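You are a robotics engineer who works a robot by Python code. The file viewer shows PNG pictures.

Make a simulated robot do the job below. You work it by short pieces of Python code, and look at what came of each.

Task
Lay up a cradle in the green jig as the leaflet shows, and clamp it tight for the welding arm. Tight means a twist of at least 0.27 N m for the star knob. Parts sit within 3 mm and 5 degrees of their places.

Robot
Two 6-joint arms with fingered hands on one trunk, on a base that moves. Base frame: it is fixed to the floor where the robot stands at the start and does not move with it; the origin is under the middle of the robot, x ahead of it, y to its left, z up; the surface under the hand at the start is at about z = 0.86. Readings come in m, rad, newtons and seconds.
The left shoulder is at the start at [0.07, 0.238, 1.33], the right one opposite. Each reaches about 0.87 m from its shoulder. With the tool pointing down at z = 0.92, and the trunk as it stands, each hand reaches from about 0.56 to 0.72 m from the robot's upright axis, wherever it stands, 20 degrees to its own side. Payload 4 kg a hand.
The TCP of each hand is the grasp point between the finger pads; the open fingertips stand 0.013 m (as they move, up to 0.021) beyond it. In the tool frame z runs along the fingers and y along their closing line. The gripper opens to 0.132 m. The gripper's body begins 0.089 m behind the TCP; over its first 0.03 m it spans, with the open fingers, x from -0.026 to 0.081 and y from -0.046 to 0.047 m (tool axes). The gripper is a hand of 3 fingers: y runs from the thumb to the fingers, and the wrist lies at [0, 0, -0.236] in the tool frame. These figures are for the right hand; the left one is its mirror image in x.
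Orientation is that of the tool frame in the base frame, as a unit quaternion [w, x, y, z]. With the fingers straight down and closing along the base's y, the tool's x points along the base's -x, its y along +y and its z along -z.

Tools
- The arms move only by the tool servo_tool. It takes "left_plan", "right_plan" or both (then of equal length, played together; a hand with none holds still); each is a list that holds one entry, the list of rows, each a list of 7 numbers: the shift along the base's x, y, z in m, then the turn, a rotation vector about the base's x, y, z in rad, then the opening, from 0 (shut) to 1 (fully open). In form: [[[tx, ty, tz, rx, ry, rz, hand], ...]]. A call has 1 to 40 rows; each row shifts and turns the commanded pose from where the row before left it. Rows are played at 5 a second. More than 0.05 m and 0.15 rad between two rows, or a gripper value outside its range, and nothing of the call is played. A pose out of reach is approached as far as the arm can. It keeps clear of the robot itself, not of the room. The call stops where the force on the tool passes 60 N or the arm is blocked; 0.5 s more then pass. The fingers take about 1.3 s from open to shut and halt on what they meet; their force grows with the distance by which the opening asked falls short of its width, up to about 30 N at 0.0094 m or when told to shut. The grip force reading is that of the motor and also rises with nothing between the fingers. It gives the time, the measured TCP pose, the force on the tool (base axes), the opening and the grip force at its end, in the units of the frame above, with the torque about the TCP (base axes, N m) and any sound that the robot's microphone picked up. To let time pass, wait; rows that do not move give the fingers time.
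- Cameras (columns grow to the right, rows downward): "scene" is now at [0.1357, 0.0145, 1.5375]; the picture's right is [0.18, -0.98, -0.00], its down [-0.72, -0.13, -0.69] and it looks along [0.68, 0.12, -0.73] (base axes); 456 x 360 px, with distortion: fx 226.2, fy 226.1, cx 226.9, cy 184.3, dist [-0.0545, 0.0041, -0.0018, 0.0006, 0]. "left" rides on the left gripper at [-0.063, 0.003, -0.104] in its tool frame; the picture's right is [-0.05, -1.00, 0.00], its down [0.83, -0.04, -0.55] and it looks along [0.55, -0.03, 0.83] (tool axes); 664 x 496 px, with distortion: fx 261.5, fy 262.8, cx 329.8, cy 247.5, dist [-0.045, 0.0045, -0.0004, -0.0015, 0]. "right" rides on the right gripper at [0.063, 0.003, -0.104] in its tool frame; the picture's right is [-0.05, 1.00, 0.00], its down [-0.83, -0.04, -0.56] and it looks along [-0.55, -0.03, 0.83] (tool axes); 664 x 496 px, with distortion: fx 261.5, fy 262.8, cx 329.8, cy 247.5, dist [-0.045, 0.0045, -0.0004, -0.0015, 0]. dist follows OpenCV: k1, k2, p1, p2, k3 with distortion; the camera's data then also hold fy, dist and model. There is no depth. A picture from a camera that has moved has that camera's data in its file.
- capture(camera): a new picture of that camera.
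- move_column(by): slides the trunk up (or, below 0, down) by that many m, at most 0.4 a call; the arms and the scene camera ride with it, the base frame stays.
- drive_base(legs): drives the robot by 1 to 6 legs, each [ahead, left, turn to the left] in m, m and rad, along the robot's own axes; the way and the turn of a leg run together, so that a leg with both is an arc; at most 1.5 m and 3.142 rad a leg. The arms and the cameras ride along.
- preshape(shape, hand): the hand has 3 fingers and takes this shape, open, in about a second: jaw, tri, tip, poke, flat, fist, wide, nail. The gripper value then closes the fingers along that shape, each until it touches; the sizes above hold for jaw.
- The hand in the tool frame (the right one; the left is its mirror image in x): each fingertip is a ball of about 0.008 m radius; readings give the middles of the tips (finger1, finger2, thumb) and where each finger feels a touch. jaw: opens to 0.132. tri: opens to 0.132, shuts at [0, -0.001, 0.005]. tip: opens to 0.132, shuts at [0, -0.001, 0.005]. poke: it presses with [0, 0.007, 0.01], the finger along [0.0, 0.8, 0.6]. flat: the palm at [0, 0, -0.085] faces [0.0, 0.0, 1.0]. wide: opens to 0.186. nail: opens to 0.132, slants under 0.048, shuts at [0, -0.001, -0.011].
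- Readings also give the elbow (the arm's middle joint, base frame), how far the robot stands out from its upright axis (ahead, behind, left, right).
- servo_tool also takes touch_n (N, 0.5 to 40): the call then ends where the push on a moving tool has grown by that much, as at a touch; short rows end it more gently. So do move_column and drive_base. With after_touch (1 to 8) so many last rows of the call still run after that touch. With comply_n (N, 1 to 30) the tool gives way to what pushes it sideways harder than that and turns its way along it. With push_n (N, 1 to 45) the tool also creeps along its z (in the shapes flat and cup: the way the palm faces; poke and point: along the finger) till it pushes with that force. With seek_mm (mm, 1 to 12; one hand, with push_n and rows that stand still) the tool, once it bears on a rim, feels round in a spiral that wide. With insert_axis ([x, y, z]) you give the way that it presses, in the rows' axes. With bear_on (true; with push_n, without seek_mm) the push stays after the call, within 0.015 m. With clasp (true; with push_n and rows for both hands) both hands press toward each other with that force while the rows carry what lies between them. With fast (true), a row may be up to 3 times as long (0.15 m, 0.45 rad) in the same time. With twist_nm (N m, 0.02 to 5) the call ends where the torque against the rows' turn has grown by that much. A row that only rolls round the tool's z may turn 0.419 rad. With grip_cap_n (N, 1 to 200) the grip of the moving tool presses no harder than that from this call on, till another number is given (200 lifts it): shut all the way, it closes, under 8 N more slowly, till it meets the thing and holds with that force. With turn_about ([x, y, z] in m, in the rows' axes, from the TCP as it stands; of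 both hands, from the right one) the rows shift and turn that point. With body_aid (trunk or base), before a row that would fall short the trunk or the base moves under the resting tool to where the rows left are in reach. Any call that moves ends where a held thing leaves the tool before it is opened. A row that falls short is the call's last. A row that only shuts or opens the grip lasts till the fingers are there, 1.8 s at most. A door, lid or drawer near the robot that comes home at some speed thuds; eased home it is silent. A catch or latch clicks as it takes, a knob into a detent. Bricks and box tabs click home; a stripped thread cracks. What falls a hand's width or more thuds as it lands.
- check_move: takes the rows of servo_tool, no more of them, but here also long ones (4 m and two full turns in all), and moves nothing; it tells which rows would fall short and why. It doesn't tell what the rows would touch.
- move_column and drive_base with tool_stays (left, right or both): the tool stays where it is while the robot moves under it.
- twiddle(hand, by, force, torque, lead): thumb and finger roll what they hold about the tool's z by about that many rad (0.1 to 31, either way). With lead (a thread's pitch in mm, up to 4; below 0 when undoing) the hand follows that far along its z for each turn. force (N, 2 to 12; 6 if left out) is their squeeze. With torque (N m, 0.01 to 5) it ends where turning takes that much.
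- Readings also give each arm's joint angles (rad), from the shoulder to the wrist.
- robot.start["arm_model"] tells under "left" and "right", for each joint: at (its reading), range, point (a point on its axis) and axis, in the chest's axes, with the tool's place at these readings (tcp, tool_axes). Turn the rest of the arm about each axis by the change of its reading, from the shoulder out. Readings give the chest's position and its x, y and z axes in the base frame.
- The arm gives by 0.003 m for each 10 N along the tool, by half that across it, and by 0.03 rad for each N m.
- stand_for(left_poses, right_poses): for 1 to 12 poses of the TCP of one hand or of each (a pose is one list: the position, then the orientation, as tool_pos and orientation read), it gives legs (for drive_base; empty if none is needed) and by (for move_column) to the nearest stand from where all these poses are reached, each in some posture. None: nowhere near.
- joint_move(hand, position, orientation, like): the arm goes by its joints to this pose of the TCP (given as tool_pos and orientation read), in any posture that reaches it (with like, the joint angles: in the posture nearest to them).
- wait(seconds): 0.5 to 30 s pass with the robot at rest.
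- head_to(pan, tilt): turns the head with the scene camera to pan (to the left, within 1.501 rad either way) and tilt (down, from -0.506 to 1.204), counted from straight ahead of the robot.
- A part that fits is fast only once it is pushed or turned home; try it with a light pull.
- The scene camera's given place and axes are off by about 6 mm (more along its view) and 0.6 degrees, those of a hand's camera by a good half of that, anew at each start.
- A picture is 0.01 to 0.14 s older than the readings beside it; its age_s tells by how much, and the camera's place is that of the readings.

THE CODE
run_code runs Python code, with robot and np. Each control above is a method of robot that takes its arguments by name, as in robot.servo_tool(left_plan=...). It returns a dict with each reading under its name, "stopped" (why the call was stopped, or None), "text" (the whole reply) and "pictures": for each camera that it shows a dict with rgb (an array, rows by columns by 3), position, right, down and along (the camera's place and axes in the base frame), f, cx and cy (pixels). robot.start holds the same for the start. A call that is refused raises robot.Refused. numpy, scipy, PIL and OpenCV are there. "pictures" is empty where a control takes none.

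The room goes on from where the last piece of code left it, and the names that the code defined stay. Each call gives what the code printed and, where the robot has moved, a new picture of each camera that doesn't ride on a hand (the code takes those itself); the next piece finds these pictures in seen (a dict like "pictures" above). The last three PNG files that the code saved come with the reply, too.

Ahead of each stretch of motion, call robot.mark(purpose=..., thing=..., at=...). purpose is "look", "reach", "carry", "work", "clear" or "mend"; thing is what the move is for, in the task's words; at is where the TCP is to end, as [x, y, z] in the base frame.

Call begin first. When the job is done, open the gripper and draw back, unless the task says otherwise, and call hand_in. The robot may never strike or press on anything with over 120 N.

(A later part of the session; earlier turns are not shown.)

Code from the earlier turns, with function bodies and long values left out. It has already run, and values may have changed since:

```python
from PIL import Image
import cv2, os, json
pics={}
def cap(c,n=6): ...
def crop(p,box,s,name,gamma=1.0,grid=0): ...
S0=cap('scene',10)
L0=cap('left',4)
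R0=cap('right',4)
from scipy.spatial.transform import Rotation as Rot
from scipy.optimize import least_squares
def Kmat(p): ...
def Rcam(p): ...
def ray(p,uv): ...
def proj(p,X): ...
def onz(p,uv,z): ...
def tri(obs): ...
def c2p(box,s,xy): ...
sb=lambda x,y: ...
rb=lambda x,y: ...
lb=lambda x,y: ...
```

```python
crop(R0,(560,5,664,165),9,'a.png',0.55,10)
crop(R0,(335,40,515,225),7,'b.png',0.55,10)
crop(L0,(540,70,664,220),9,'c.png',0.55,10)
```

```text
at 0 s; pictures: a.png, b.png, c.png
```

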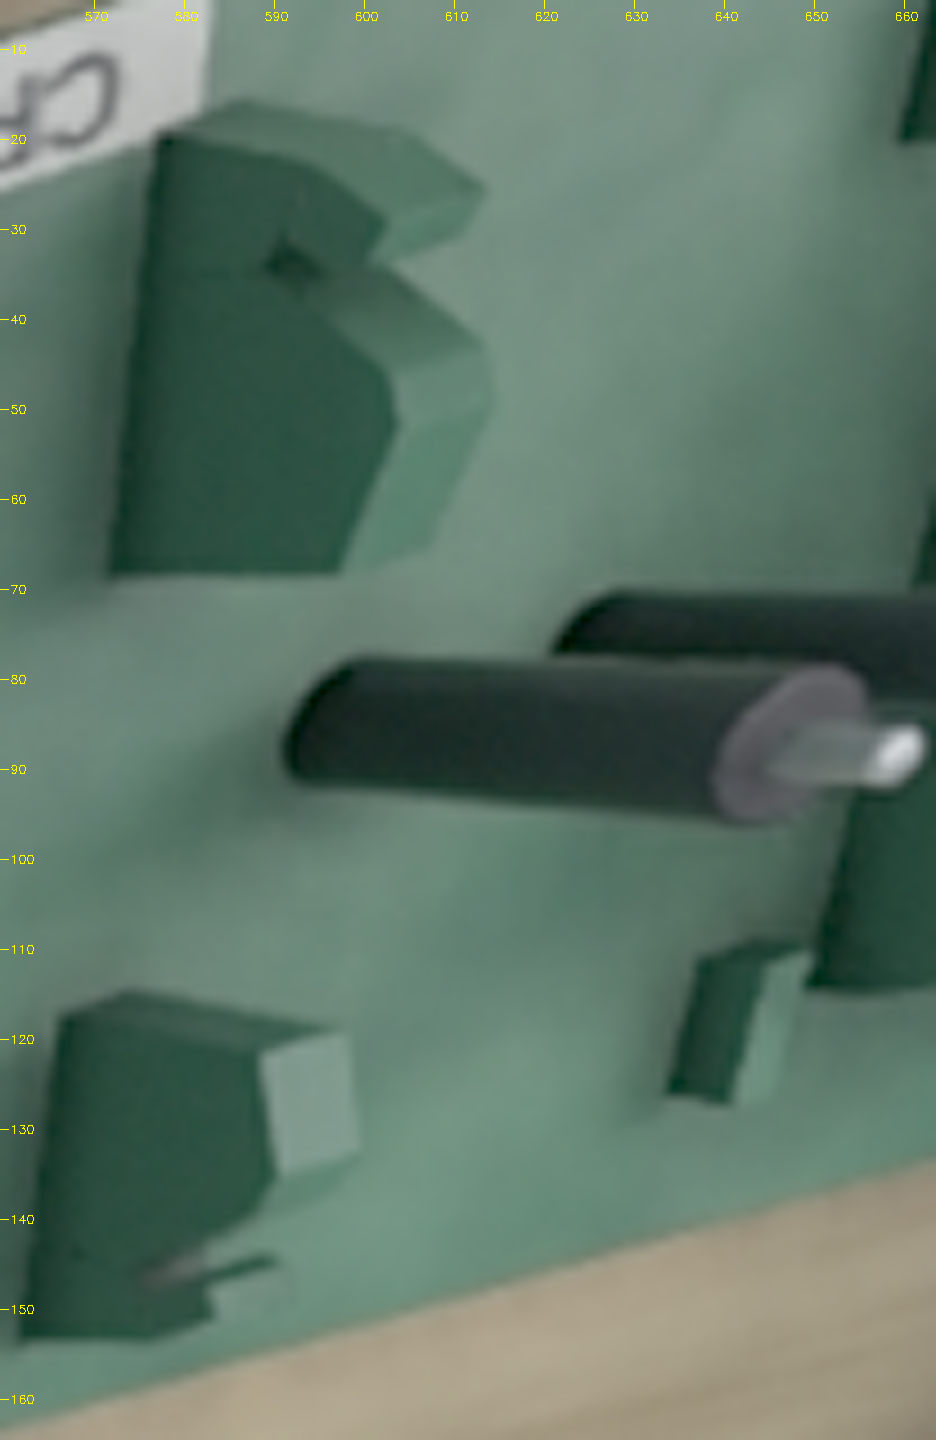

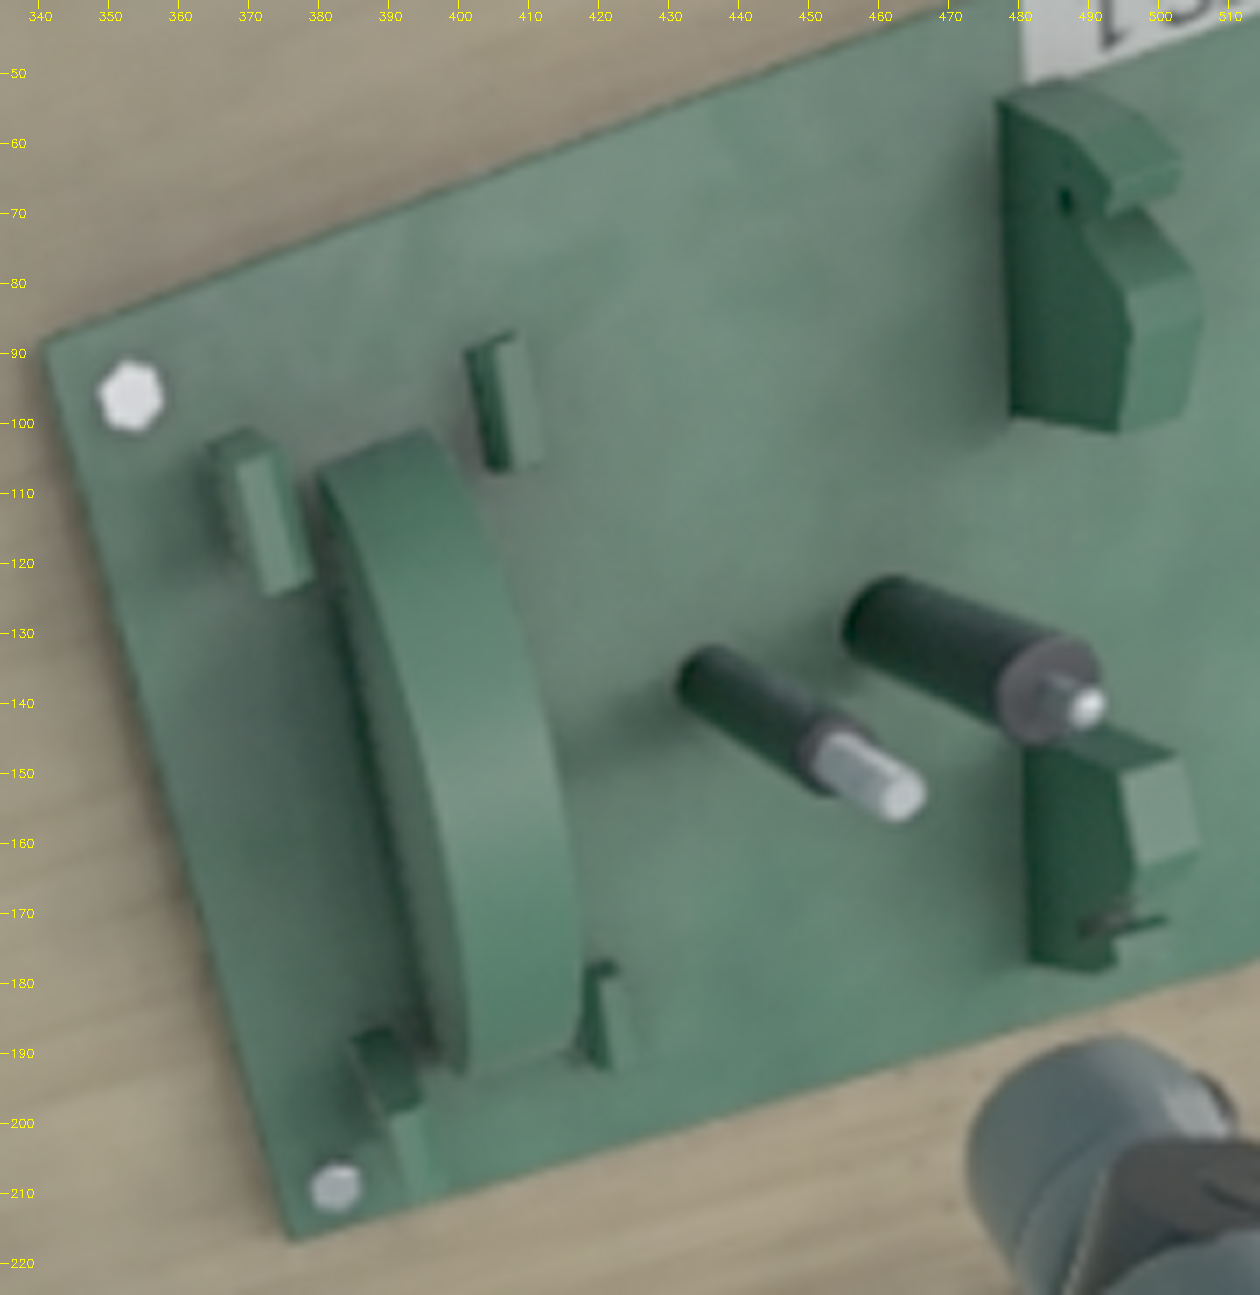

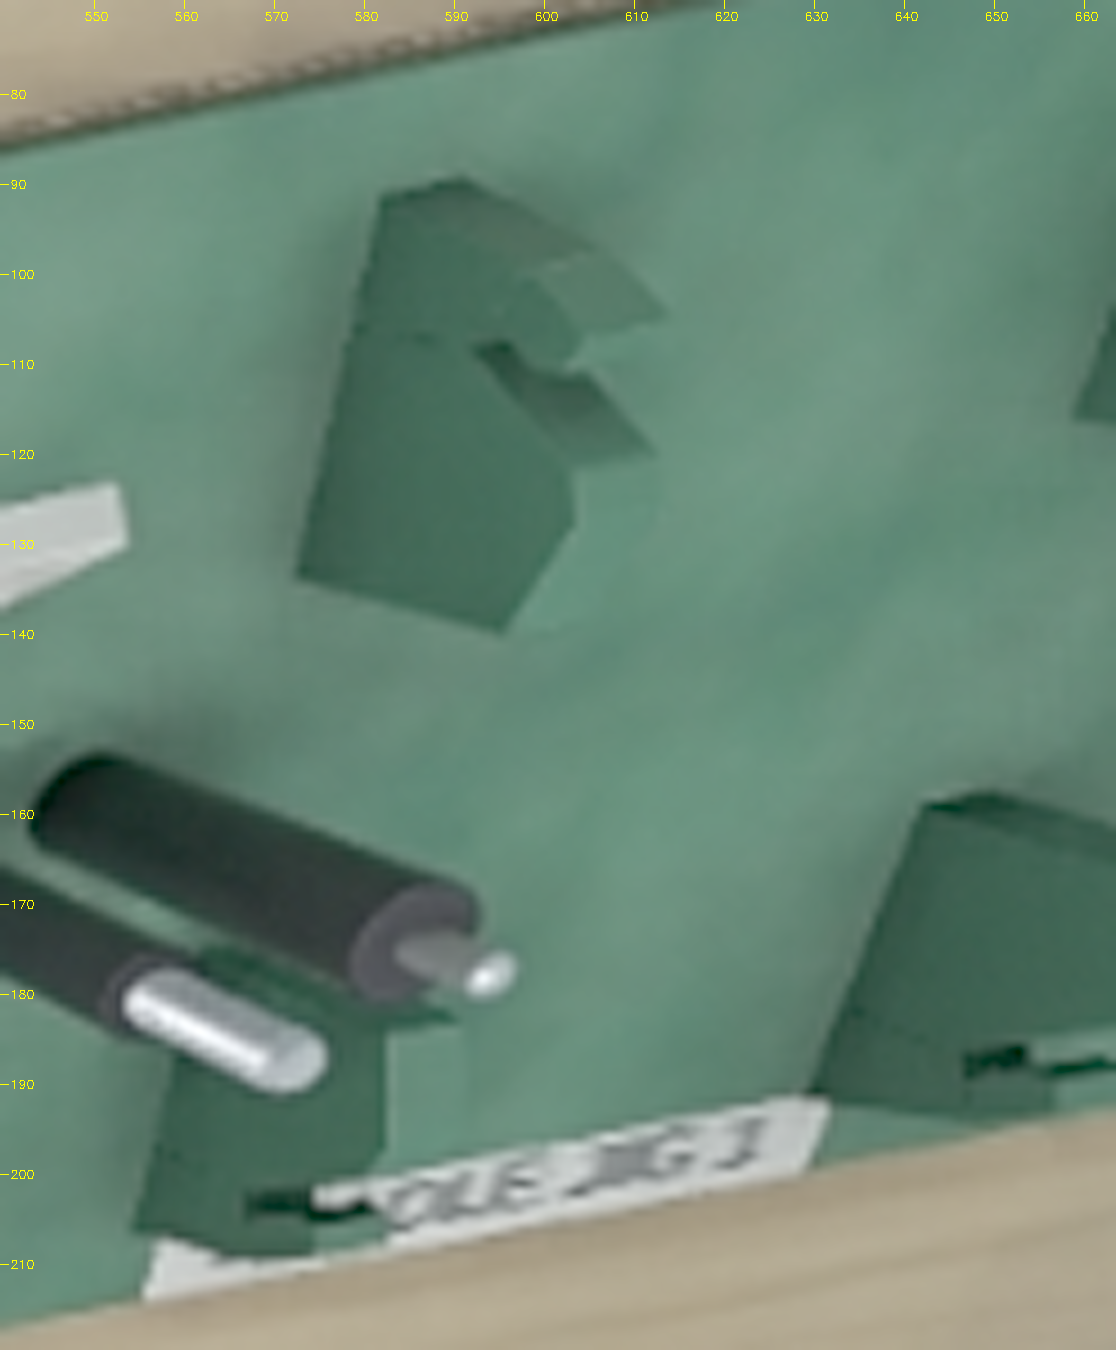

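```python
ra=lambda x,y:c2p((560,5),9,(x,y))
rb2=lambda x,y:c2p((335,40),7,(x,y))
lc=lambda x,y:c2p((540,70),9,(x,y))
la=lambda x,y:c2p((400,0),5,(x,y))
PIC={'S0':('scene',S0),'L0':('left',L0),'R0':('right',R0)}
def corr(p,c):
    q=dict(p); R=Rcam(p)
    q['position']=np.array(p['position'])+R.T@c[:3]
    R2=Rot.from_rotvec(c[3:]).as_matrix().T@R
    q['right'],q['down'],q['along']=R2
    return q
# parameters: name -> (init, sigma)
PAR=dict(jx=(0.393,1),jy=(-0.088,1),jz=(0.875,1),jh=(0.28,1),
 px=(0.098,1),py=(0.237,1),bx=(0.086,1),by=(0.225,1),bz=(0.004,0.01),
 sy=(0.128,1),sz=(0.093,1),ny=(0.092,1),nz=(0.078,1),
 qy=(0.06,1),qt=(0.006,1),qx0=(0.035,1),qx1=(0.085,1),qz0=(0.03,1),qx2=(0.05,1),qz2=(0.04,1))
def J2W(P,X):
    c,s=np.cos(P['jh']),np.sin(P['jh']); X=np.array(X,float)
    return np.stack([P['jx']+c*X[...,0]-s*X[...,1],P['jy']+s*X[...,0]+c*X[...,1],P['jz']+X[...,2]],-1)
def W2J(P,X):
    c,s=np.cos(P['jh']),np.sin(P['jh']); X=np.array(X,float)-[P['jx'],P['jy'],P['jz']]
    return np.stack([c*X[...,0]+s*X[...,1],-s*X[...,0]+c*X[...,1],X[...,2]],-1)
OBS=[]
def jo(pic,uv,expr,sig=0.5): OBS.append((pic,np.array(uv,float),compile('J2W(P,('+expr+'))','x','eval'),sig,expr))
def wo(pic,uv,name,sig=0.5):
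    if name+'_x' not in PAR:
        X=onz(PIC[pic][1],uv,0.88)
        for k,v in zip('xyz',X): PAR[name+'_'+k]=(v,1)
    OBS.append((pic,np.array(uv,float),compile(f'np.array([{name}_x,{name}_y,{name}_z])','x','eval'),sig,name))
jo('S0',sb(1306,928),'-bx,-by,bz',.3); jo('R0',rb2(131,396),'-bx,-by,bz',.3)
jo('S0',sb(1113,529),'bx,-by,bz',1); jo('R0',rb2(336,1186),'bx,-by,bz',.3)
jo('S0',sb(145,1087),'-bx,by,bz',.3); jo('L0',la(283,1140),'-bx,by,bz')
jo('S0',sb(131,643),'bx,by,bz',.3); jo('L0',la(301,584),'bx,by,bz',.3)
jo('S0',sb(1064,655),'0,-sy,sz'); jo('R0',rb2(897,794),'0,-sy,sz',.3)
jo('S0',sb(388,735),'0,sy,sz'); jo('L0',lc(288,1060),'0,sy,sz')
jo('S0',sb(962,682),'0,-ny,nz'); jo('R0',rb2(1087,706),'0,-ny,nz')
jo('S0',sb(484,740),'0,ny,nz'); jo('R0',ra(900,752),'0,ny,nz'); jo('L0',lc(492,975),'0,ny,nz')
jo('R0',rb2(44,343),'-px,-py,0');jo('R0',rb2(292,1242),'px,-py,0')
jo('S0',sb(1346,958),'-px,-py,0',.7);jo('S0',sb(1135,511),'px,-py,0',.7);jo('S0',sb(102,622),'px,py,0',.7);jo('S0',sb(112,1133),'-px,py,0',.7)
jo('L0',la(241,537),'px,py,0');jo('L0',la(240,1174),'-px,py,0',.7)
# posts: base corners
jo('R0',ra(109,576),'-qx0,qy-qt,0');jo('R0',ra(158,136),'-qx1,qy-qt,0');jo('R0',ra(340,573),'-qx0,qy-qt,qz0');jo('R0',ra(399,424),'-qx2,qy-qt,qz2');jo('R0',ra(494,398),'-qx2,qy+qt,qz2',.7)
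jo('R0',ra(62,1017),'qx0,qy-qt,0');jo('R0',ra(20,1340),'qx1,qy-qt,0');jo('R0',ra(258,1053),'qx0,qy-qt,qz0');jo('R0',ra(346,1031),'qx0,qy+qt,qz0');jo('R0',ra(277,1175),'qx2,qy-qt,qz2');jo('R0',ra(361,1150),'qx2,qy+qt,qz2');jo('R0',ra(130,990),'qx0,qy+qt,0')
jo('R0',rb2(1011,416),'-qx0,-qy-qt,0');jo('R0',rb2(997,100),'-qx1,-qy-qt,0');jo('R0',rb2(1117,433),'-qx0,-qy-qt,qz0');jo('R0',rb2(1131,326),'-qx2,-qy-qt,qz2')
jo('R0',rb2(1030,962),'qx1,-qy-qt,0');jo('R0',rb2(1118,771),'qx0,-qy-qt,qz0');jo('R0',rb2(1180,752),'qx0,-qy+qt,qz0');jo('R0',rb2(1138,867),'qx2,-qy-qt,qz2');jo('R0',rb2(1199,847),'qx2,-qy+qt,qz2')
jo('L0',lc(295,576),'qx0,qy+qt,0');jo('L0',lc(381,197),'qx1,qy+qt,0');jo('L0',lc(503,634),'qx0,qy+qt,qz0');jo('L0',lc(577,522),'qx2,qy+qt,qz2');jo('L0',lc(464,177),'qx1,qy-qt,0')
jo('L0',lc(921,806),'-qx0,-qy+qt,0');jo('L0',lc(808,1100),'-qx1,-qy+qt,0',1);jo('L0',lc(134,1230),'-qx1,qy+qt,0')
for n,a,b in [('h1',sb(175,408),rb(1240,787)),('h2',sb(232,367),rb(1158,850)),('s1r',sb(1108,368),rb(190,1026)),('s1l',sb(333,444),rb(1095,780))]:
    wo('S0',a,n); wo('R0',b,n)
wo('L0',la(750,78),'s1l')
CAMS=['scene','left','right']
CC={c:np.zeros(6) for c in CAMS}
def solve(verbose=True):
    global P,CC
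    names=list(PAR); x0=np.array([PAR[n][0] for n in names]); sg=np.array([PAR[n][1] for n in names])
    cs=np.concatenate([[.004,.004,.006,.007,.007,.007],[.0025,.0025,.0035,.004,.004,.004]*2])
    def res(x,show=False):
        P=dict(zip(names,x[:len(names)])); c=x[len(names):].reshape(3,6)
        pc={k:corr(v[1],c[CAMS.index(v[0])]) for k,v in PIC.items()}
        env=dict(P); env.update(P=P,J2W=J2W,np=np)
        r=[]
        for pic,uv,code,sig,e in OBS:
            d=proj(pc[pic],eval(code,env))[0]-uv; r.append(d/sig)
            if show and np.abs(d).max()>2*sig: print('  big',pic,e,d)
        return np.concatenate([np.concatenate(r),(x[:len(names)]-x0)/sg,x[len(names):]/cs])
    s=least_squares(res,np.concatenate([x0,np.zeros(18)]),x_scale=0.01,loss='soft_l1',f_scale=2)
    P=dict(zip(names,s.x[:len(names)])); CC=dict(zip(CAMS,s.x[len(names):].reshape(3,6)))
    cov=np.linalg.pinv(s.jac.T@s.jac); sd=np.sqrt(np.diag(cov))
    if verbose:
        res(s.x,True)
        print('rms',np.sqrt(np.mean(s.fun**2)))
        print(' '.join(f'{n}={P[n]:.4f}±{sd[i]:.4f}' for i,n in enumerate(names))); print(CC)
solve()
def C(name): return corr(PIC[name][1],CC[PIC[name][0]])
def onplaneJ(p,uv,axis,val):
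    o,d=ray(p,uv); a=W2J(P,o); b=W2J(P,o+d)-a
    return a+b*(val-a[axis])/b[axis]
print('near-left post, right cam')
for q in [(158,136),(308,163),(386,222),(368,262),(283,232),(262,266),(300,296),(385,374),(399,424),(340,573)]:
    print(q,onplaneJ(C('R0'),ra(*q),1,P['qy']-P['qt'])*1000)
print('far-left post, left cam')
for q in [(381,197),(527,274),(583,340),(567,370),(510,342),(472,347),(570,469),(577,522)]:
    print(q,onplaneJ(C('L0'),lc(*q),1,P['qy']+P['qt'])*1000)
print('far-left post, right cam')
for q in [(277,1175),(260,1215),(205,1250),(140,1275),(145,1290),(205,1283),(214,1318),(155,1340)]:
    print(q,onplaneJ(C('R0'),ra(*q),1,P['qy']-P['qt'])*1000)
```

```text
rms 0.4449234476846639
jx=0.3915±0.0020 jy=-0.0904±0.0018 jz=0.8722±0.0034 jh=0.2805±0.0028 px=0.0986±0.0007 py=0.2384±0.0014 bx=0.0854±0.0005 by=0.2253±0.0013 bz=0.0035±0.0008 sy=0.1280±0.0008 sz=0.0929±0.0010 ny=0.0918±0.0006 nz=0.0807±0.0007 qy=0.0598±0.0003 qt=0.0057±0.0002 qx0=0.0302±0.0002 qx1=0.0827±0.0005 qz0=0.0392±0.0005 qx2=0.0466±0.0003 qz2=0.0454±0.0005 h1_x=0.5320±0.0026 h1_y=0.1599±0.0030 h1_z=0.8692±0.0042 h2_x=0.5604±0.0027 h2_y=0.1378±0.0030 h2_z=0.8699±0.0042 s1r_x=0.6262±0.0035 s1r_y=-0.2882±0.0026 s1r_z=0.8807±0.0046 s1l_x=0.5216±0.0022 s1l_y=0.0799±0.0020 s1l_z=0.8786±0.0034
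{'scene': array([-0.0005,  0.0018,  0.0079, -0.0059,  0.004 ,  0.0014]), 'left': array([-0.0005,  0.0004, -0.0004, -0.0004, -0.0011,  0.0004]), 'right': array([-0.0007,  0.0005, -0.0015, -0.0008, -0.0029, -0.0048])}
near-left post, right cam
(158, 136) [-82.2864  54.1247   0.5888]
(308, 163) [-76.1095  54.1247  25.8625]
(386, 222) [-68.4922  54.1247  38.8669]
(368, 262) [-64.5443  54.1247  37.0553]
(283, 232) [-69.1183  54.1247  23.3129]
(262, 266) [-65.7145  54.1247  20.6167]
(300, 296) [-61.8316  54.1247  27.3259]
(385, 374) [-52.3142  54.1247  42.0416]
(399, 424) [-46.7653  54.1247  45.2482]
(340, 573) [-30.3096  54.1247  39.7739]
far-left post, left cam
(381, 197) [82.7466 65.5183 -0.1708]
(527, 274) [75.1798 65.5183 27.5189]
(583, 340) [68.2193 65.5183 38.8813]
(567, 370) [64.3689 65.5183 37.7185]
(510, 342) [66.6834 65.5183 27.651 ]
(472, 347) [65.3567 65.5183 21.6923]
(570, 469) [52.538  65.5183 42.398 ]
(577, 522) [46.2921 65.5183 45.7592]
far-left post, right cam
(277, 1175) [46.2329 54.1247 45.4277]
(260, 1215) [52.3672 54.1247 43.6909]
(205, 1250) [59.5591 54.1247 34.9155]
(140, 1275) [66.1846 54.1247 23.3456]
(145, 1290) [68.2006 54.1247 24.7663]
(205, 1283) [64.3403 54.1247 35.9111]
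(214, 1318) [69.0226 54.1247 38.6345]
(155, 1340) [75.2511 54.1247 28.2185]
at 0 s; pictures: none, as the robot has not moved
```

```python
s3=lambda x,y:c2p((0,0),3,(x,y))
sa=lambda x,y:c2p((0,195),8,(x,y))
sc=lambda x,y:c2p((80,170),8,(x,y))
S,L,R=C('S0'),C('L0'),C('R0')
def pj(n,X): print(n,'W',np.round(X,4),'J',np.round(W2J(P,X)*1000,1))
X,e=tri([(S,sa(1288,46)),(L,lb(1107,255))]); pj('leaf top right',X);print(e)
X,e=tri([(S,sa(1418,858)),(L,lb(826,397))]); pj('leaf bottom right',X);print(e)
X,e=tri([(S,sa(1436,370)),(L,lb(810,109))]); pj('leaf foot far right',X);print(e)
pj('leaf bottom left',onz(S,sa(205,953),0.862))
zt=0.860
for n,q in [('edge near R',s3(1362,970)),('edge near M',s3(760,1078)),('edge far R',s3(1062,506)),('edge far L',s3(100,577))]: pj(n,onz(S,q,zt))
pj('edge near (left cam)',onz(L,lb(700,560),zt));pj('edge near (right cam)',onz(R,lb(345,193),zt))
pj('knob1',onz(S,sc(740,180),0.885));pj('knob2',onz(S,sc(182,205),0.885))
pj('strap2 hole',onz(S,sc(447,204),0.87));pj('strap2 pinhole',onz(S,sc(514,218),0.87))
pj('arch1 footL',onz(S,sb(233,173),zt));pj('arch1 footR',onz(S,sb(470,235),zt))
lbb=lambda x,y:c2p((160,0),5,(x,y))
pj('arch2 footL',onz(L,lbb(305,232),zt));pj('arch2 footR?',onz(L,lbb(825,8),zt))
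for n,q in [('s1 NL',(333,444)),('s1 FL',(328,393)),('s1 NR',(1108,366)),('s1 FR',(1083,318)),('s2 NL',(345,350)),('s2 FL',(341,299)),('s2 NR',(1085,277)),('s2 FR',(1062,231))]: pj(n,onz(S,sb(*q),0.8795))
for n,q in [('s1 NL',(1095,780)),('s1 FL',(1093,840)),('s1 NR',(190,1026)),('s1 FR',(204,1075)),('s2 NL',(1036,899)),('s2 FL',(1033,950)),('s2 NR',(190,1116)),('s2 FR',(203,1162))]: pj('R '+n,onz(R,rb(*q),0.8795))
print('right cam: plate level')
for n,q in [('inner stop near',(465,350)),('inner stop near2',(487,472)),('saddle near out',(318,475)),('saddle near in',(425,430)),('outer stop',(207,447)),('inner far',(582,1040)),('outer far',(352,1043))]: print(n,onplaneJ(R,rb2(*q),2,0)*1000)
print('left cam')
for n,q in [('outer far stop',(341,624)),('outer far stop in',(367,617)),('outer far stop near end',(336,697)),('inner far',(530,582)),('inner far in',(556,575)),('outer near',(323,1040)),('outer near',(318,1095)),('saddle near',(377,1055))]: print(n,onplaneJ(L,la(*q),2,0)*1000)
```

```text
leaf top right W [0.4342 0.2213 1.1264] J [127.3 287.7 254.2]
[array([-0.,  0.]), array([ 0.1, -0.1])]
leaf bottom right W [0.2907 0.1817 0.8652] J [-21.5 289.4  -7. ]
[array([-0.5,  0.3]), array([ 0.7, -0.5])]
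leaf foot far right W [0.4733 0.2323 0.8646] J [167.9 287.5  -7.6]
[array([-0.1,  0.1]), array([ 0.2, -0.2])]
leaf bottom left W [0.1764 0.5841 0.862 ] J [-20.  707.7 -10.2]
edge near R W [ 0.3518 -0.5723  0.86  ] J [-171.5 -452.   -12.2]
edge near M W [ 0.1987 -0.0386  0.86  ] J [-170.9  103.2  -12.2]
edge far R W [ 0.9456 -0.413   0.86  ] J [ 443.1 -463.3  -12.2]
edge far L W [0.5738 0.8938 0.86  ] J [447.6 895.3 -12.2]
edge near (left cam) W [0.1132 0.2655 0.86  ] J [-168.9  419.1  -12.2]
edge near (right cam) W [ 0.3586 -0.5784  0.86  ] J [-166.7 -459.8  -12.2]
knob1 W [0.6561 0.3155 0.885 ] J [366.7 316.9  12.8]
knob2 W [0.5939 0.5732 0.885 ] J [378.2 581.7  12.8]
strap2 hole W [0.6285 0.4574 0.87  ] J [379.3 460.9  -2.2]
strap2 pinhole W [0.626  0.4216 0.87  ] J [367.1 427.1  -2.2]
arch1 footL W [0.6929 0.1664 0.86  ] J [360.8 163.4 -12.2]
arch1 footR W [0.6721 0.0317 0.86  ] J [303.5  39.7 -12.2]
arch2 footL W [0.4703 0.4547 0.86  ] J [226.6 502.  -12.2]
arch2 footR? W [0.5174 0.331  0.86  ] J [237.6 370.2 -12.2]
s1 NL W [0.5215 0.0804 0.8795] J [172.2 128.2   7.3]
s1 FL W [0.5488 0.0875 0.8795] J [200.4 127.5   7.3]
s1 NR W [ 0.6279 -0.2888  0.8795] J [ 172.3 -256.1    7.3]
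s1 FR W [ 0.6558 -0.2806  0.8795] J [ 201.4 -255.8    7.3]
s2 NL W [0.5746 0.0836 0.8795] J [224.1 116.6   7.3]
s2 FL W [0.6046 0.0907 0.8795] J [254.9 115.1   7.3]
s2 NR W [ 0.6827 -0.2853  0.8795] J [ 225.9 -267.9    7.3]
s2 FR W [ 0.7121 -0.2775  0.8795] J [ 256.3 -268.5    7.3]
R s1 NL W [0.5219 0.0791 0.8795] J [172.2 126.8   7.3]
R s1 FL W [0.5492 0.0927 0.8795] J [202.2 132.4   7.3]
R s1 NR W [ 0.6272 -0.2879  0.8795] J [ 171.8 -255.     7.3]
R s1 FR W [ 0.6557 -0.2799  0.8795] J [ 201.4 -255.1    7.3]
R s2 NL W [0.577  0.0811 0.8795] J [225.7 113.5   7.3]
R s2 FL W [0.6034 0.0931 0.8795] J [254.5 117.7   7.3]
R s2 NR W [ 0.6805 -0.2851  0.8795] J [ 223.8 -267.     7.3]
R s2 FR W [ 0.7107 -0.277   0.8795] J [ 255.1 -267.6    7.3]
right cam: plate level
inner stop near [ -72.779  -163.7157    0.    ]
inner stop near2 [ -51.1036 -163.6492    0.    ]
saddle near out [ -60.782  -194.8175    0.    ]
saddle near in [ -61.9447 -173.5903    0.    ]
outer stop [ -72.1892 -213.8811    0.    ]
inner far [  69.4773 -164.0366    0.    ]
outer far [  53.7214 -213.7146    0.    ]
left cam
outer far stop [ 72.1647 212.7512   0.    ]
outer far stop in [ 72.4991 205.8615  -0.    ]
outer far stop near end [ 53.1989 213.3098   0.    ]
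inner far [ 72.4011 162.8047   0.    ]
inner far in [ 72.7588 156.0121   0.    ]
outer near [-52.8594 212.2791   0.    ]
outer near [-72.7828 212.9061  -0.    ]
saddle near [-62.1745 194.6632  -0.    ]
at 0 s; pictures: none, as the robot has not moved
```

```python
AM=robot.start['arm_model']
def rotm(a,t):
    a=np.array(a,float); n=np.linalg.norm(a)
    if n<1e-9: return np.eye(3)
    a=a/n; K=np.array([[0,-a[2],a[1]],[a[2],0,-a[0]],[-a[1],a[0],0]])
    return np.eye(3)+np.sin(t)*K+(1-np.cos(t))*K@K
def fk(h,q,full=False):
    m=AM[h]; R=np.eye(3); t=np.zeros(3); pts=[];axs=[]
    for i in range(7):
        p=np.array(m['point'][i]); pts.append(R@p+t); axs.append(R@np.array(m['axis'][i]))
        Ri=rotm(m['axis'][i],q[i]-m['at'][i])
        t=t+R@(p-Ri@p); R=R@Ri
    T=R@np.array(m['tcp'])+t; RT=R@np.array(m['tool_axes']).T
    return (T,RT,pts,axs) if full else (T,RT)
print(fk('left',AM['left']['at']))
def q2R(q): return Rot.from_quat([q[1],q[2],q[3],q[0]]).as_matrix()
def R2q(R): x=Rot.from_matrix(R).as_quat(); return [x[3],x[0],x[1],x[2]]
IDX=[0,1,3,4,5,6]
def ik(h,pos,R,q0,it=60,lim=True):
    q=np.array(q0,float); rg=np.array(AM[h]['range'])
    for k in range(it):
        T,RT,pts,axs=fk(h,q,True)
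        e=np.concatenate([pos-T,0.3*Rot.from_matrix(R@RT.T).as_rotvec()])
        if np.linalg.norm(e)<1e-4: break
        J=np.array([np.concatenate([np.cross(axs[i],T-pts[i]),0.3*axs[i]]) for i in IDX]).T
        dq=J.T@np.linalg.solve(J@J.T+1e-4*np.eye(6),e)
        dq*=min(1,0.4/np.abs(dq).max()); q[IDX]+=dq
        if lim: q=np.clip(q,rg[:,0],rg[:,1])
    return q,np.linalg.norm(e)
def Rz(a): return rotm([0,0,1],a)
def Ry(a): return rotm([0,1,0],a)
def Rx(a): return rotm([1,0,0],a)
RD=np.diag([-1.,1,-1])
chest0=np.array(robot.start['chest position'])
for h,sg in [('right',-1),('left',1)]:
  for dz in [0,-0.1,-0.2]:
    print(h,'trunk',dz,' rows x=.2...8, cols y=-.4...7')
    for x in np.arange(.2,.81,.1):
        s=''
        for y in np.arange(-.4,.71,.1):
            q,e=ik(h,np.array([x,y,0.92])-chest0-[0,0,dz],RD,AM[h]['at'],25)
            s+=' o' if e<2e-3 else ' .'
        print(f'{x:.1f}',s)
```

```text
(array([ 0.3791,  0.3188, -0.1828]), array([[-1.    ,  0.    ,  0.0028],
       [ 0.    ,  1.    , -0.0001],
       [-0.0028, -0.0001, -1.    ]]))
right trunk 0  rows x=.2...8, cols y=-.4...7
0.2  . . . . . . . . . . . .
0.3  . . . . . . . . . . . .
0.4  o . . . . . . . . . . .
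0.5  . . . . . . . . . . . .
0.6  . . . . . . . . . . . .
0.7  . . . . . . . . . . . .
0.8  . . . . . . . . . . . .
right trunk -0.1  rows x=.2...8, cols y=-.4...7
0.2  . . . . . . . . . . . .
0.3  . . . . . . . . . . . .
0.4  o . . . . . . . . . . .
0.5  . . . . . . . . . . . .
0.6  . . . . . . . . . . . .
0.7  . . . . . . . . . . . .
0.8  . . . . . . . . . . . .
right trunk -0.2  rows x=.2...8, cols y=-.4...7
0.2  . . . . . . . . . . . .
0.3  . . . . . . . . . . . .
0.4  o . . . . . . . . . . .
0.5  . . . . . . . . . . . .
0.6  . . . . . . . . . . . .
0.7  . . . . . . . . . . . .
0.8  . . . . . . . . . . . .
left trunk 0  rows x=.2...8, cols y=-.4...7
0.2  . . . . . . . . . . . .
0.3  . . . . . . . o . . . .
0.4  . . . . . . . . o o o o
0.5  . . . . . . . . . . . .
0.6  . . . . . . . . . . . .
0.7  . . . . . . . . . . . .
0.8  . . . . . . . . . . . .
left trunk -0.1  rows x=.2...8, cols y=-.4...7
0.2  . . . . . . . . . . . .
0.3  . . . . . . . . . . . .
0.4  . . . . . . . . o . . o
0.5  . . . . . . . . . o o .
0.6  . . . . . . . . . . . .
0.7  . . . . . . . . . . . .
0.8  . . . . . . . . . . . .
left trunk -0.2  rows x=.2...8, cols y=-.4...7
0.2  . . . . . . . . . . . .
0.3  . . . . . . . . . . . .
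0.4  . . . . . . . . o . . o
0.5  . . . . . . . . . o o .
0.6  . . . . . . . . . . . .
0.7  . . . . . . . . . . . .
0.8  . . . . . . . . . . . .
at 0 s; pictures: none, as the robot has not moved
```

```python
Z={}
for h in ['left','right']:
    T,RT,pts,axs=fk(h,np.zeros(7),True)
    Z[h]=dict(T=T,RT=RT,pts=np.array(pts),axs=np.array(axs))
    print(h,'tcp',T,'\n',RT,'\npts',np.array(pts),'\naxs',np.array(axs))
```

```text
left tcp [ 0.069   0.2376 -0.8719] 
 [[ 0.      1.      0.002 ]
 [ 1.     -0.     -0.0002]
 [-0.0002  0.002  -1.    ]] 
pts [[ 0.0674  0.168   0.0005]
 [ 0.0674  0.2378  0.0005]
 [ 0.0676  0.2377 -0.0957]
 [ 0.0979  0.2378 -0.3201]
 [ 0.0682  0.2377 -0.4211]
 [ 0.0686  0.2376 -0.6356]
 [ 0.0687  0.2376 -0.6906]] 
axs [[ 0.     -1.      0.0001]
 [ 1.      0.      0.002 ]
 [ 0.      0.      0.    ]
 [ 0.     -1.      0.0002]
 [-0.0019  0.0002  1.    ]
 [ 0.     -1.      0.0002]
 [-0.002   0.0002  1.    ]]
right tcp [ 0.069  -0.2375 -0.8717] 
 [[-0.      1.      0.0018]
 [ 1.      0.     -0.0001]
 [-0.0001  0.0018 -1.    ]] 
pts [[ 0.0674 -0.1677  0.0006]
 [ 0.0674 -0.2375  0.0006]
 [ 0.0676 -0.2375 -0.0955]
 [ 0.0979 -0.2375 -0.3199]
 [ 0.0682 -0.2375 -0.4209]
 [ 0.0686 -0.2375 -0.6354]
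 [ 0.0687 -0.2375 -0.6904]] 
axs [[ 0.     -1.      0.0001]
 [-1.     -0.     -0.002 ]
 [ 0.      0.      0.    ]
 [ 0.     -0.9999  0.0001]
 [ 0.0019 -0.0001 -1.    ]
 [ 0.0001 -1.      0.0001]
 [ 0.0018 -0.0001 -1.    ]]
at 0 s; pictures: none, as the robot has not moved
```

```python
A_=np.array([0.0305,0,-0.3206]); B_=np.array([-0.0293,0,-0.3155]); LT=0.2363
RT0=np.array([[0,1,0],[1,0,0],[0,0,-1.]])
def wrap(a): return (a+np.pi)%(2*np.pi)-np.pi
def aik(h,pos,R):
    """pos,R in chest frame -> list of (q, margin, elbow)"""
    s=1 if h=='left' else -1; rg=np.array(AM[h]['range'])
    Sh=np.array([0.0674,s*0.2377,0.0005]); w=pos-R[:,2]*LT-Sh
    la_,lb_=np.linalg.norm(A_),np.linalg.norm(B_)
    c=(w@w-la_**2-lb_**2)/(2*la_*lb_)
    if abs(c)>1: return []
    off=np.arctan2(A_[0],-A_[2])-np.arctan2(B_[0],-B_[2])
    q3=np.arccos(c)+off
    wl=A_+Ry(-q3)@B_
    sn=-w[1]/(s*wl[2])
    if abs(sn)>1: return []
    out=[]
    for q1 in [np.arcsin(sn),np.pi-np.arcsin(sn)]:
        v=Rx(s*q1)@wl
        q0=wrap(np.arctan2(w[0],-w[2])-np.arctan2(v[0],-v[2]))
        if q0<-2.2: q0+=2*np.pi
        R01=Ry(-q0)@Rx(s*q1)
        M=(R01@Ry(-q3)).T@R@RT0.T   # = Rz(s q4) Ry(-q5) Rz(s q6)
        b=np.arccos(np.clip(M[2,2],-1,1)); a=np.arctan2(M[1,2],M[0,2]); g=np.arctan2(M[2,1],-M[2,0])
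        for aa,bb,gg in [(a,b,g),(a+np.pi,-b,g+np.pi)]:
            q=np.array([q0,q1,0,q3,wrap(s*aa),-bb,wrap(s*gg)])
            m=np.minimum(q-rg[:,0],rg[:,1]-q)[IDX].min()
            out.append((q,m,Sh+R01@A_))
    return out
for o in aik('right',np.array(AM['right']['tcp']),np.array(AM['right']['tool_axes']).T): print(o)
for o in aik('left',np.array(AM['left']['tcp']),np.array(AM['left']['tool_axes']).T): print(o)
h='left'
for dz in [0.15,0.07,0,-0.1]:
    print(h,'trunk',dz,' cols y=-.1...8 step .05')
    for x in np.arange(.15,.76,.05):
        s=''
        for y in np.arange(-.1,.81,.05):
            so=aik(h,np.array([x,y,0.92])-chest0-[0,0,dz],RD)
            d=any(m>0 and q[1]<1.57 for q,m,e in so); u=any(m>0 and q[1]>1.57 for q,m,e in so)
            s+=' '+('B' if d and u else 'd' if d else 'u' if u else '.')
        print(f'{x:.2f}',s)
```

```text
(array([ 0.6102,  0.7338,  0.    ,  2.1068,  1.1713, -2.5012, -0.9604]), np.float64(-0.49410726128082505), array([ 0.2288, -0.4524, -0.1771]))
(array([ 0.6102,  0.7338,  0.    ,  2.1068, -1.9703,  2.5012,  2.1811]), np.float64(-0.49410726128082505), array([ 0.2288, -0.4524, -0.1771]))
(array([-0.207 ,  2.4078,  0.    ,  2.1068,  2.2408, -0.9881, -1.1496]), np.float64(0.1578483081553821), array([ 0.1462, -0.4524,  0.2272]))
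(array([-0.207 ,  2.4078,  0.    ,  2.1068, -0.9008,  0.9881,  1.992 ]), np.float64(0.1578483081553821), array([ 0.1462, -0.4524,  0.2272]))
(array([ 0.5506,  0.604 ,  0.    ,  2.259 ,  1.1589, -2.584 ,  2.3211]), np.float64(-0.5768476120923949), array([ 0.2315,  0.4198, -0.2084]))
(array([ 0.5506,  0.604 ,  0.    ,  2.259 , -1.9827,  2.584 , -0.8205]), np.float64(-0.5768476120923949), array([ 0.2315,  0.4198, -0.2084]))
(array([-0.2131,  2.5376,  0.    ,  2.259 ,  2.2893, -0.8283,  2.0823]), np.float64(0.02802258437617633), array([0.153 , 0.4198, 0.252 ]))
(array([-0.2131,  2.5376,  0.    ,  2.259 , -0.8523,  0.8283, -1.0593]), np.float64(0.02802258437617633), array([0.153 , 0.4198, 0.252 ]))
left trunk 0.15  cols y=-.1...8 step .05
0.15  . . . . . . d d d d d . . . . . d d .
0.20  . . . . . . d d d d d d d d d d d d .
0.25  . . . . . . d d d d d d d d d d d d .
0.30  . . . . . d d d d d d d d d d d d . .
0.35  . . . . . d d d d d d d d d d d d . .
0.40  . . . . . d d d d d d d d d d d . . .
0.45  . . . . d d d d d d d d d d d . . . .
0.50  . . . d d d d d d d d d d d . . . . .
0.55  . . . d d d d d d d d d d . . . . . .
0.60  . . . . d d d d d d . . . . . . . . .
0.65  . . . . . . . . . . . . . . . . . . .
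0.70  . . . . . . . . . . . . . . . . . . .
0.75  . . . . . . . . . . . . . . . . . . .
left trunk 0.07  cols y=-.1...8 step .05
0.15  . . . . . . . d d . . . . . . . . . d
0.20  . . . . . . d d d d . . . . . . . . d
0.25  . . . . . . d d d d . . . . . . . d .
0.30  . . . . . . d d d d B B . . . B d d .
0.35  . . . . . . d d d d d B B B B d d d .
0.40  . . . . . d d d d d d d d d d d d . .
0.45  . . . . . d d d d d d d d d d d . . .
0.50  . . . . d d d d d d d d d d d . . . .
0.55  . . . d d d d d d d d d d d . . . . .
0.60  . . d d d d d d d d d d . . . . . . .
0.65  . . . . . d d d d . . . . . . . . . .
0.70  . . . . . . . . . . . . . . . . . . .
0.75  . . . . . . . . . . . . . . . . . . .
left trunk 0  cols y=-.1...8 step .05
0.15  . . . . . . . . . . . . . . . . . . .
0.20  . . . . . . . . . . . . . . . . . . .
0.25  . . . . . . . . B . . . . . . . . . d
0.30  . . . . . . . . B B . . . . . . . B d
0.35  . . . . . . . . . B B B . . . . B d .
0.40  . . . . . . . . . d B B B B B B d d .
0.45  . . . . . . . . . d B B B B B d d . .
0.50  . . . . . d . . . d d B d d d d . . .
0.55  . . . . d d d d d d d d d d d . . . .
0.60  . . . d d d d d d d d d d . . . . . .
0.65  . . . d d d d d d d d . . . . . . . .
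0.70  . . . . . . . . . . . . . . . . . . .
0.75  . . . . . . . . . . . . . . . . . . .
left trunk -0.1  cols y=-.1...8 step .05
0.15  . . . . . . . . . . . . . . . . . . .
0.20  . . . . . . . . . . . . . . . . . . .
0.25  . . . . . . . . . . . . . . . . . . .
0.30  . . . . . . . . . . . . . . . . . . B
0.35  . . . . . . . . . B . . . . . . . B d
0.40  . . . . . . . . . u B B . . . B B B .
0.45  . . . . . . . . . . u B B B B B B . .
0.50  . . . . . . . . . . . u B B B B d . .
0.55  . . . . . . . . . . . . B B d d . . .
0.60  . . . . . . . . . . . d d d . . . . .
0.65  . . d d d d d d d d d d . . . . . . .
0.70  . . . . . . d d d . . . . . . . . . .
0.75  . . . . . . . . . . . . . . . . . . .
at 0 s; pictures: none, as the robot has not moved
```

```python
robot.mark(purpose="look",thing="bench and floor round the jig",at=[0.3832,0.3187,1.1447])
r=robot.head_to(pan=0.95,tilt=0.95)
S1=cap('scene',6); PIC['S1']=('scene',S1)
crop(S1,(0,0,456,360),3,'a.png',0.8,50)
r=robot.head_to(pan=-0.45,tilt=1.15)
S2=cap('scene',6); PIC['S2']=('scene',S2)
crop(S2,(0,0,456,360),3,'b.png',0.8,50)
print(r['text'])
```

```text
t: 3.5
left_tool_pos: [0.3834, 0.3192, 1.1449]
left_orientation: [-0.001, 0.0, 1.0, 0.0]
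left_force: [-0.9, 0.0, 0.1]
left_ft_torque: [-0.01, 0.02, -0.05]
left_finger_gap: 0.132
left_grip_force: 0.0
left_shape: jaw
left_fingertips: [[-0.0128, 0.0732, 0.0052], [0.0118, 0.0743, 0.0045], [-0.0001, -0.0752, 0.0046]]
left_joint angles: [-0.216, 2.539, 0.0, 2.257, -0.85, 0.829, -1.061]
left_elbow: [0.1547, 0.4181, 1.5794]
right_tool_pos: [0.4111, -0.3615, 1.1598]
right_orientation: [-0.001, -0.001, 1.0, 0.001]
right_force: [-0.3, 0.1, -0.2]
right_ft_torque: [-0.02, 0.0, 0.03]
right_finger_gap: 0.1321
right_grip_force: 0.1
right_shape: jaw
right_fingertips: [[0.0121, 0.0736, 0.0045], [-0.0122, 0.0742, 0.0056], [-0.0005, -0.0753, 0.0034]]
right_joint angles: [-0.213, 2.41, 0.0, 2.105, -0.897, 0.986, 1.99]
right_elbow: [0.1506, -0.4521, 1.5562]
trunk travel left (down, up): [-0.775, 0.165]
robot x, y, heading: [0.0001, -0.0038, 0.004]
stands out: [0.471, 0.235, 0.494, 0.529]
chest position: [0.0027, -0.0003, 1.3294]
chest axes: [[1.0, 0.0, -0.002], [0.0, 1.0, 0.0001], [0.002, -0.0001, 1.0]]
head pan, tilt: [-0.452, 1.15]
at 3 s; pictures: scene, a.png, b.png
```

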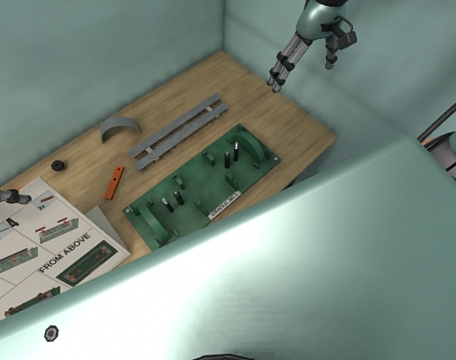

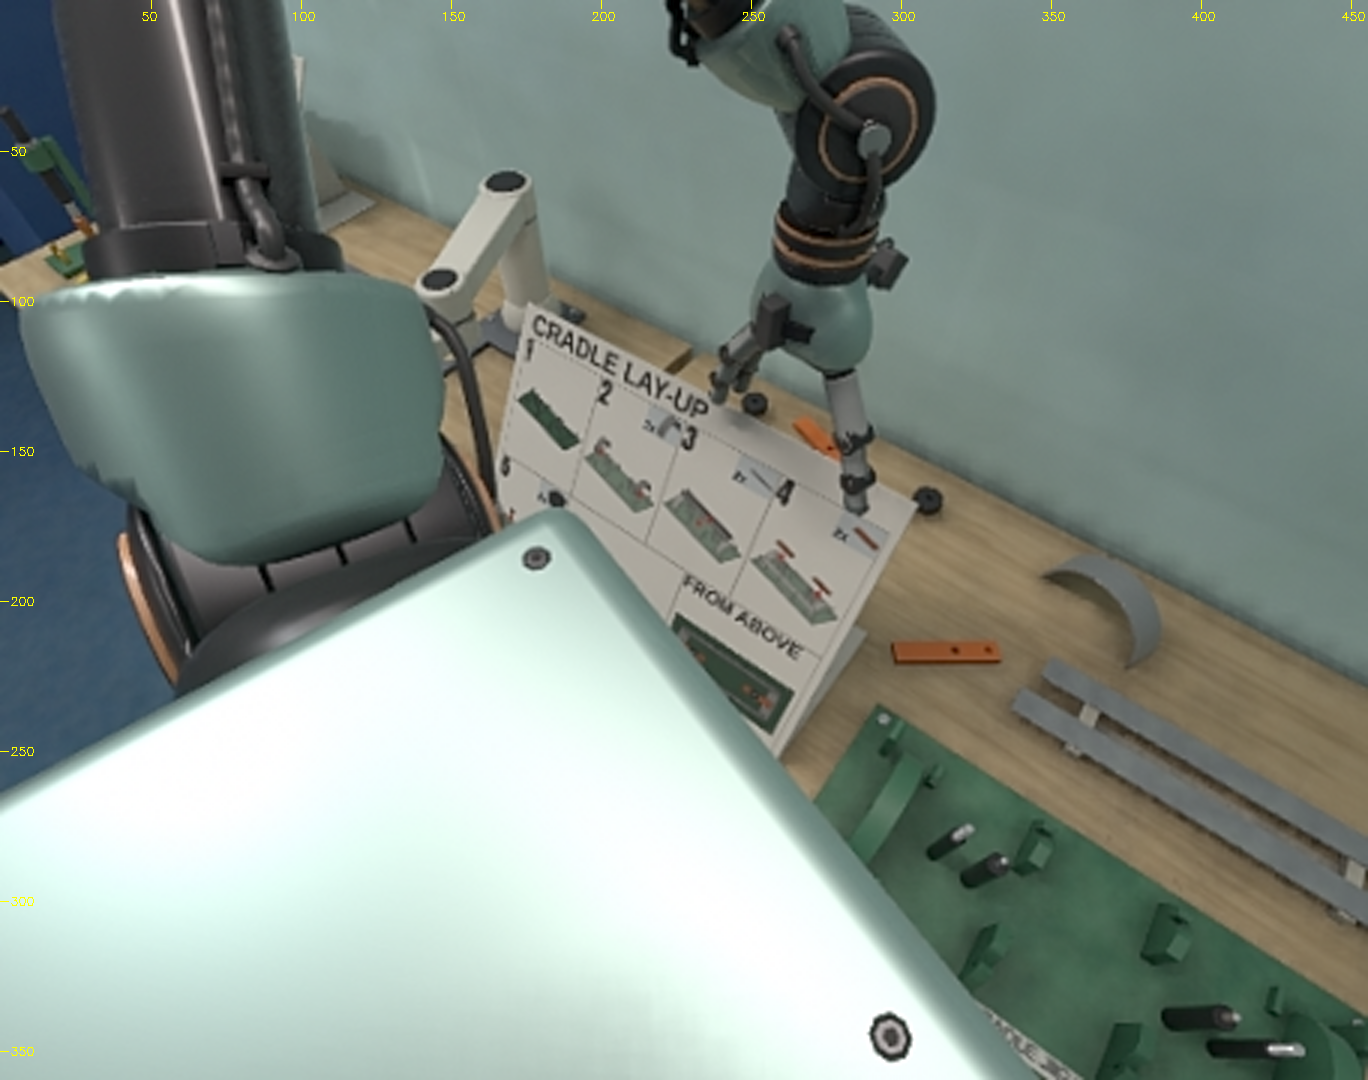

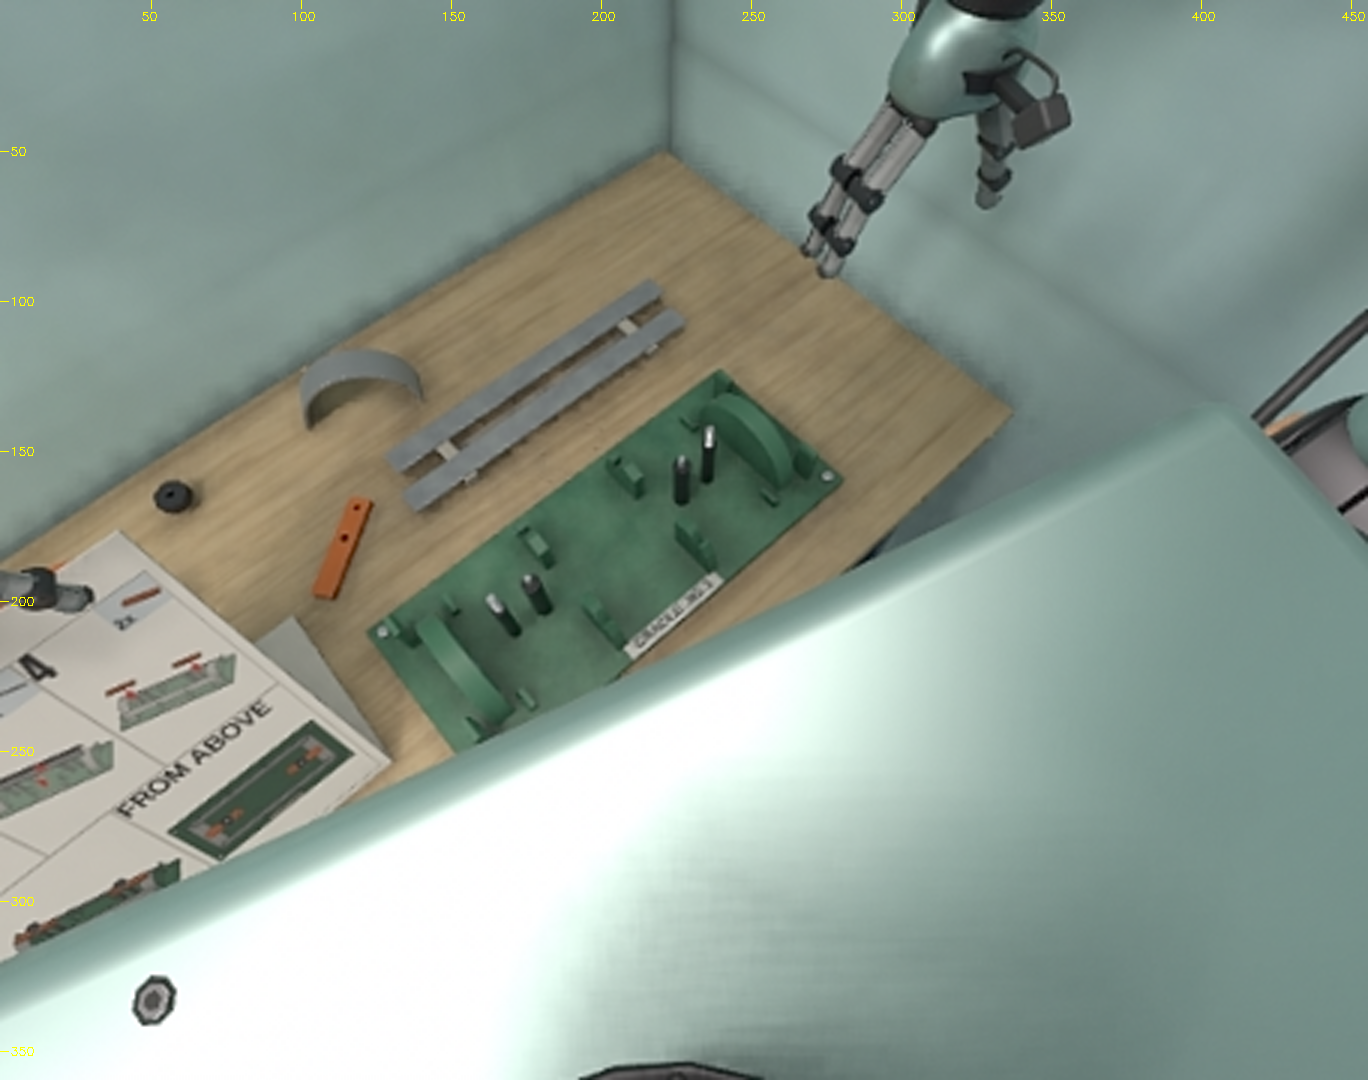

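```python
print(S1['position'],S2['position'])
print('chest corner',onz(C('S1'),s3(560,505),1.40),onz(C('S2'),s3(1220,400),1.40))
for q in [(770,550),(830,800),(875,535),(930,680)]:
    o,d=ray(C('L0'),lb(*q)); print('col',[np.round(o+d*(y-o[1])/d[1],3) for y in (0.07,)])
LT_=np.array([127.3,287.7,254.2])/1000; LB_=np.array([-21.5,289.4,-7])/1000
up=(LT_-LB_); Hl=np.linalg.norm(up); up/=Hl; print(Hl)
def rect(p,u0,u1,v0,v1,res):
    # u: along -y_j from the right edge (neg = left), v: down from the top
    u,v=np.meshgrid(np.arange(u0,u1,res),np.arange(v0,v1,res))
    X=LT_+np.array([0,-1,0])*u[...,None]-up*v[...,None]
    uv=proj(p,J2W(P,X).reshape(-1,3)).reshape(u.shape+(2,)).astype(np.float32)
    return cv2.remap(p['f32'],uv[...,0],uv[...,1],cv2.INTER_LANCZOS4)
ims=[rect(C(n),-0.16,0.0,0.19,0.285,0.0002) for n in ['S0','S2']]
Image.fromarray(np.clip(np.vstack(ims)*1.3,0,255).astype(np.uint8)).save('a.png')
Image.fromarray(np.clip(rect(C('S0'),-0.42,0.0,0,0.30,0.0003)*1.2,0,255).astype(np.uint8)).save('b.png')
```

```text
[0.0974 0.0616 1.5266] [ 0.1088 -0.0273  1.5128]
chest corner [0.1337 0.1594 1.4   ] [ 0.1349 -0.1572  1.4   ]
col [array([-0.207,  0.07 ,  0.449])]
col [array([-0.224,  0.07 ,  0.922])]
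col [array([0.11 , 0.07 , 0.804])]
col [array([0.082, 0.07 , 0.97 ])]
0.30061565162180093
at 3 s; pictures: a.png, b.png
```

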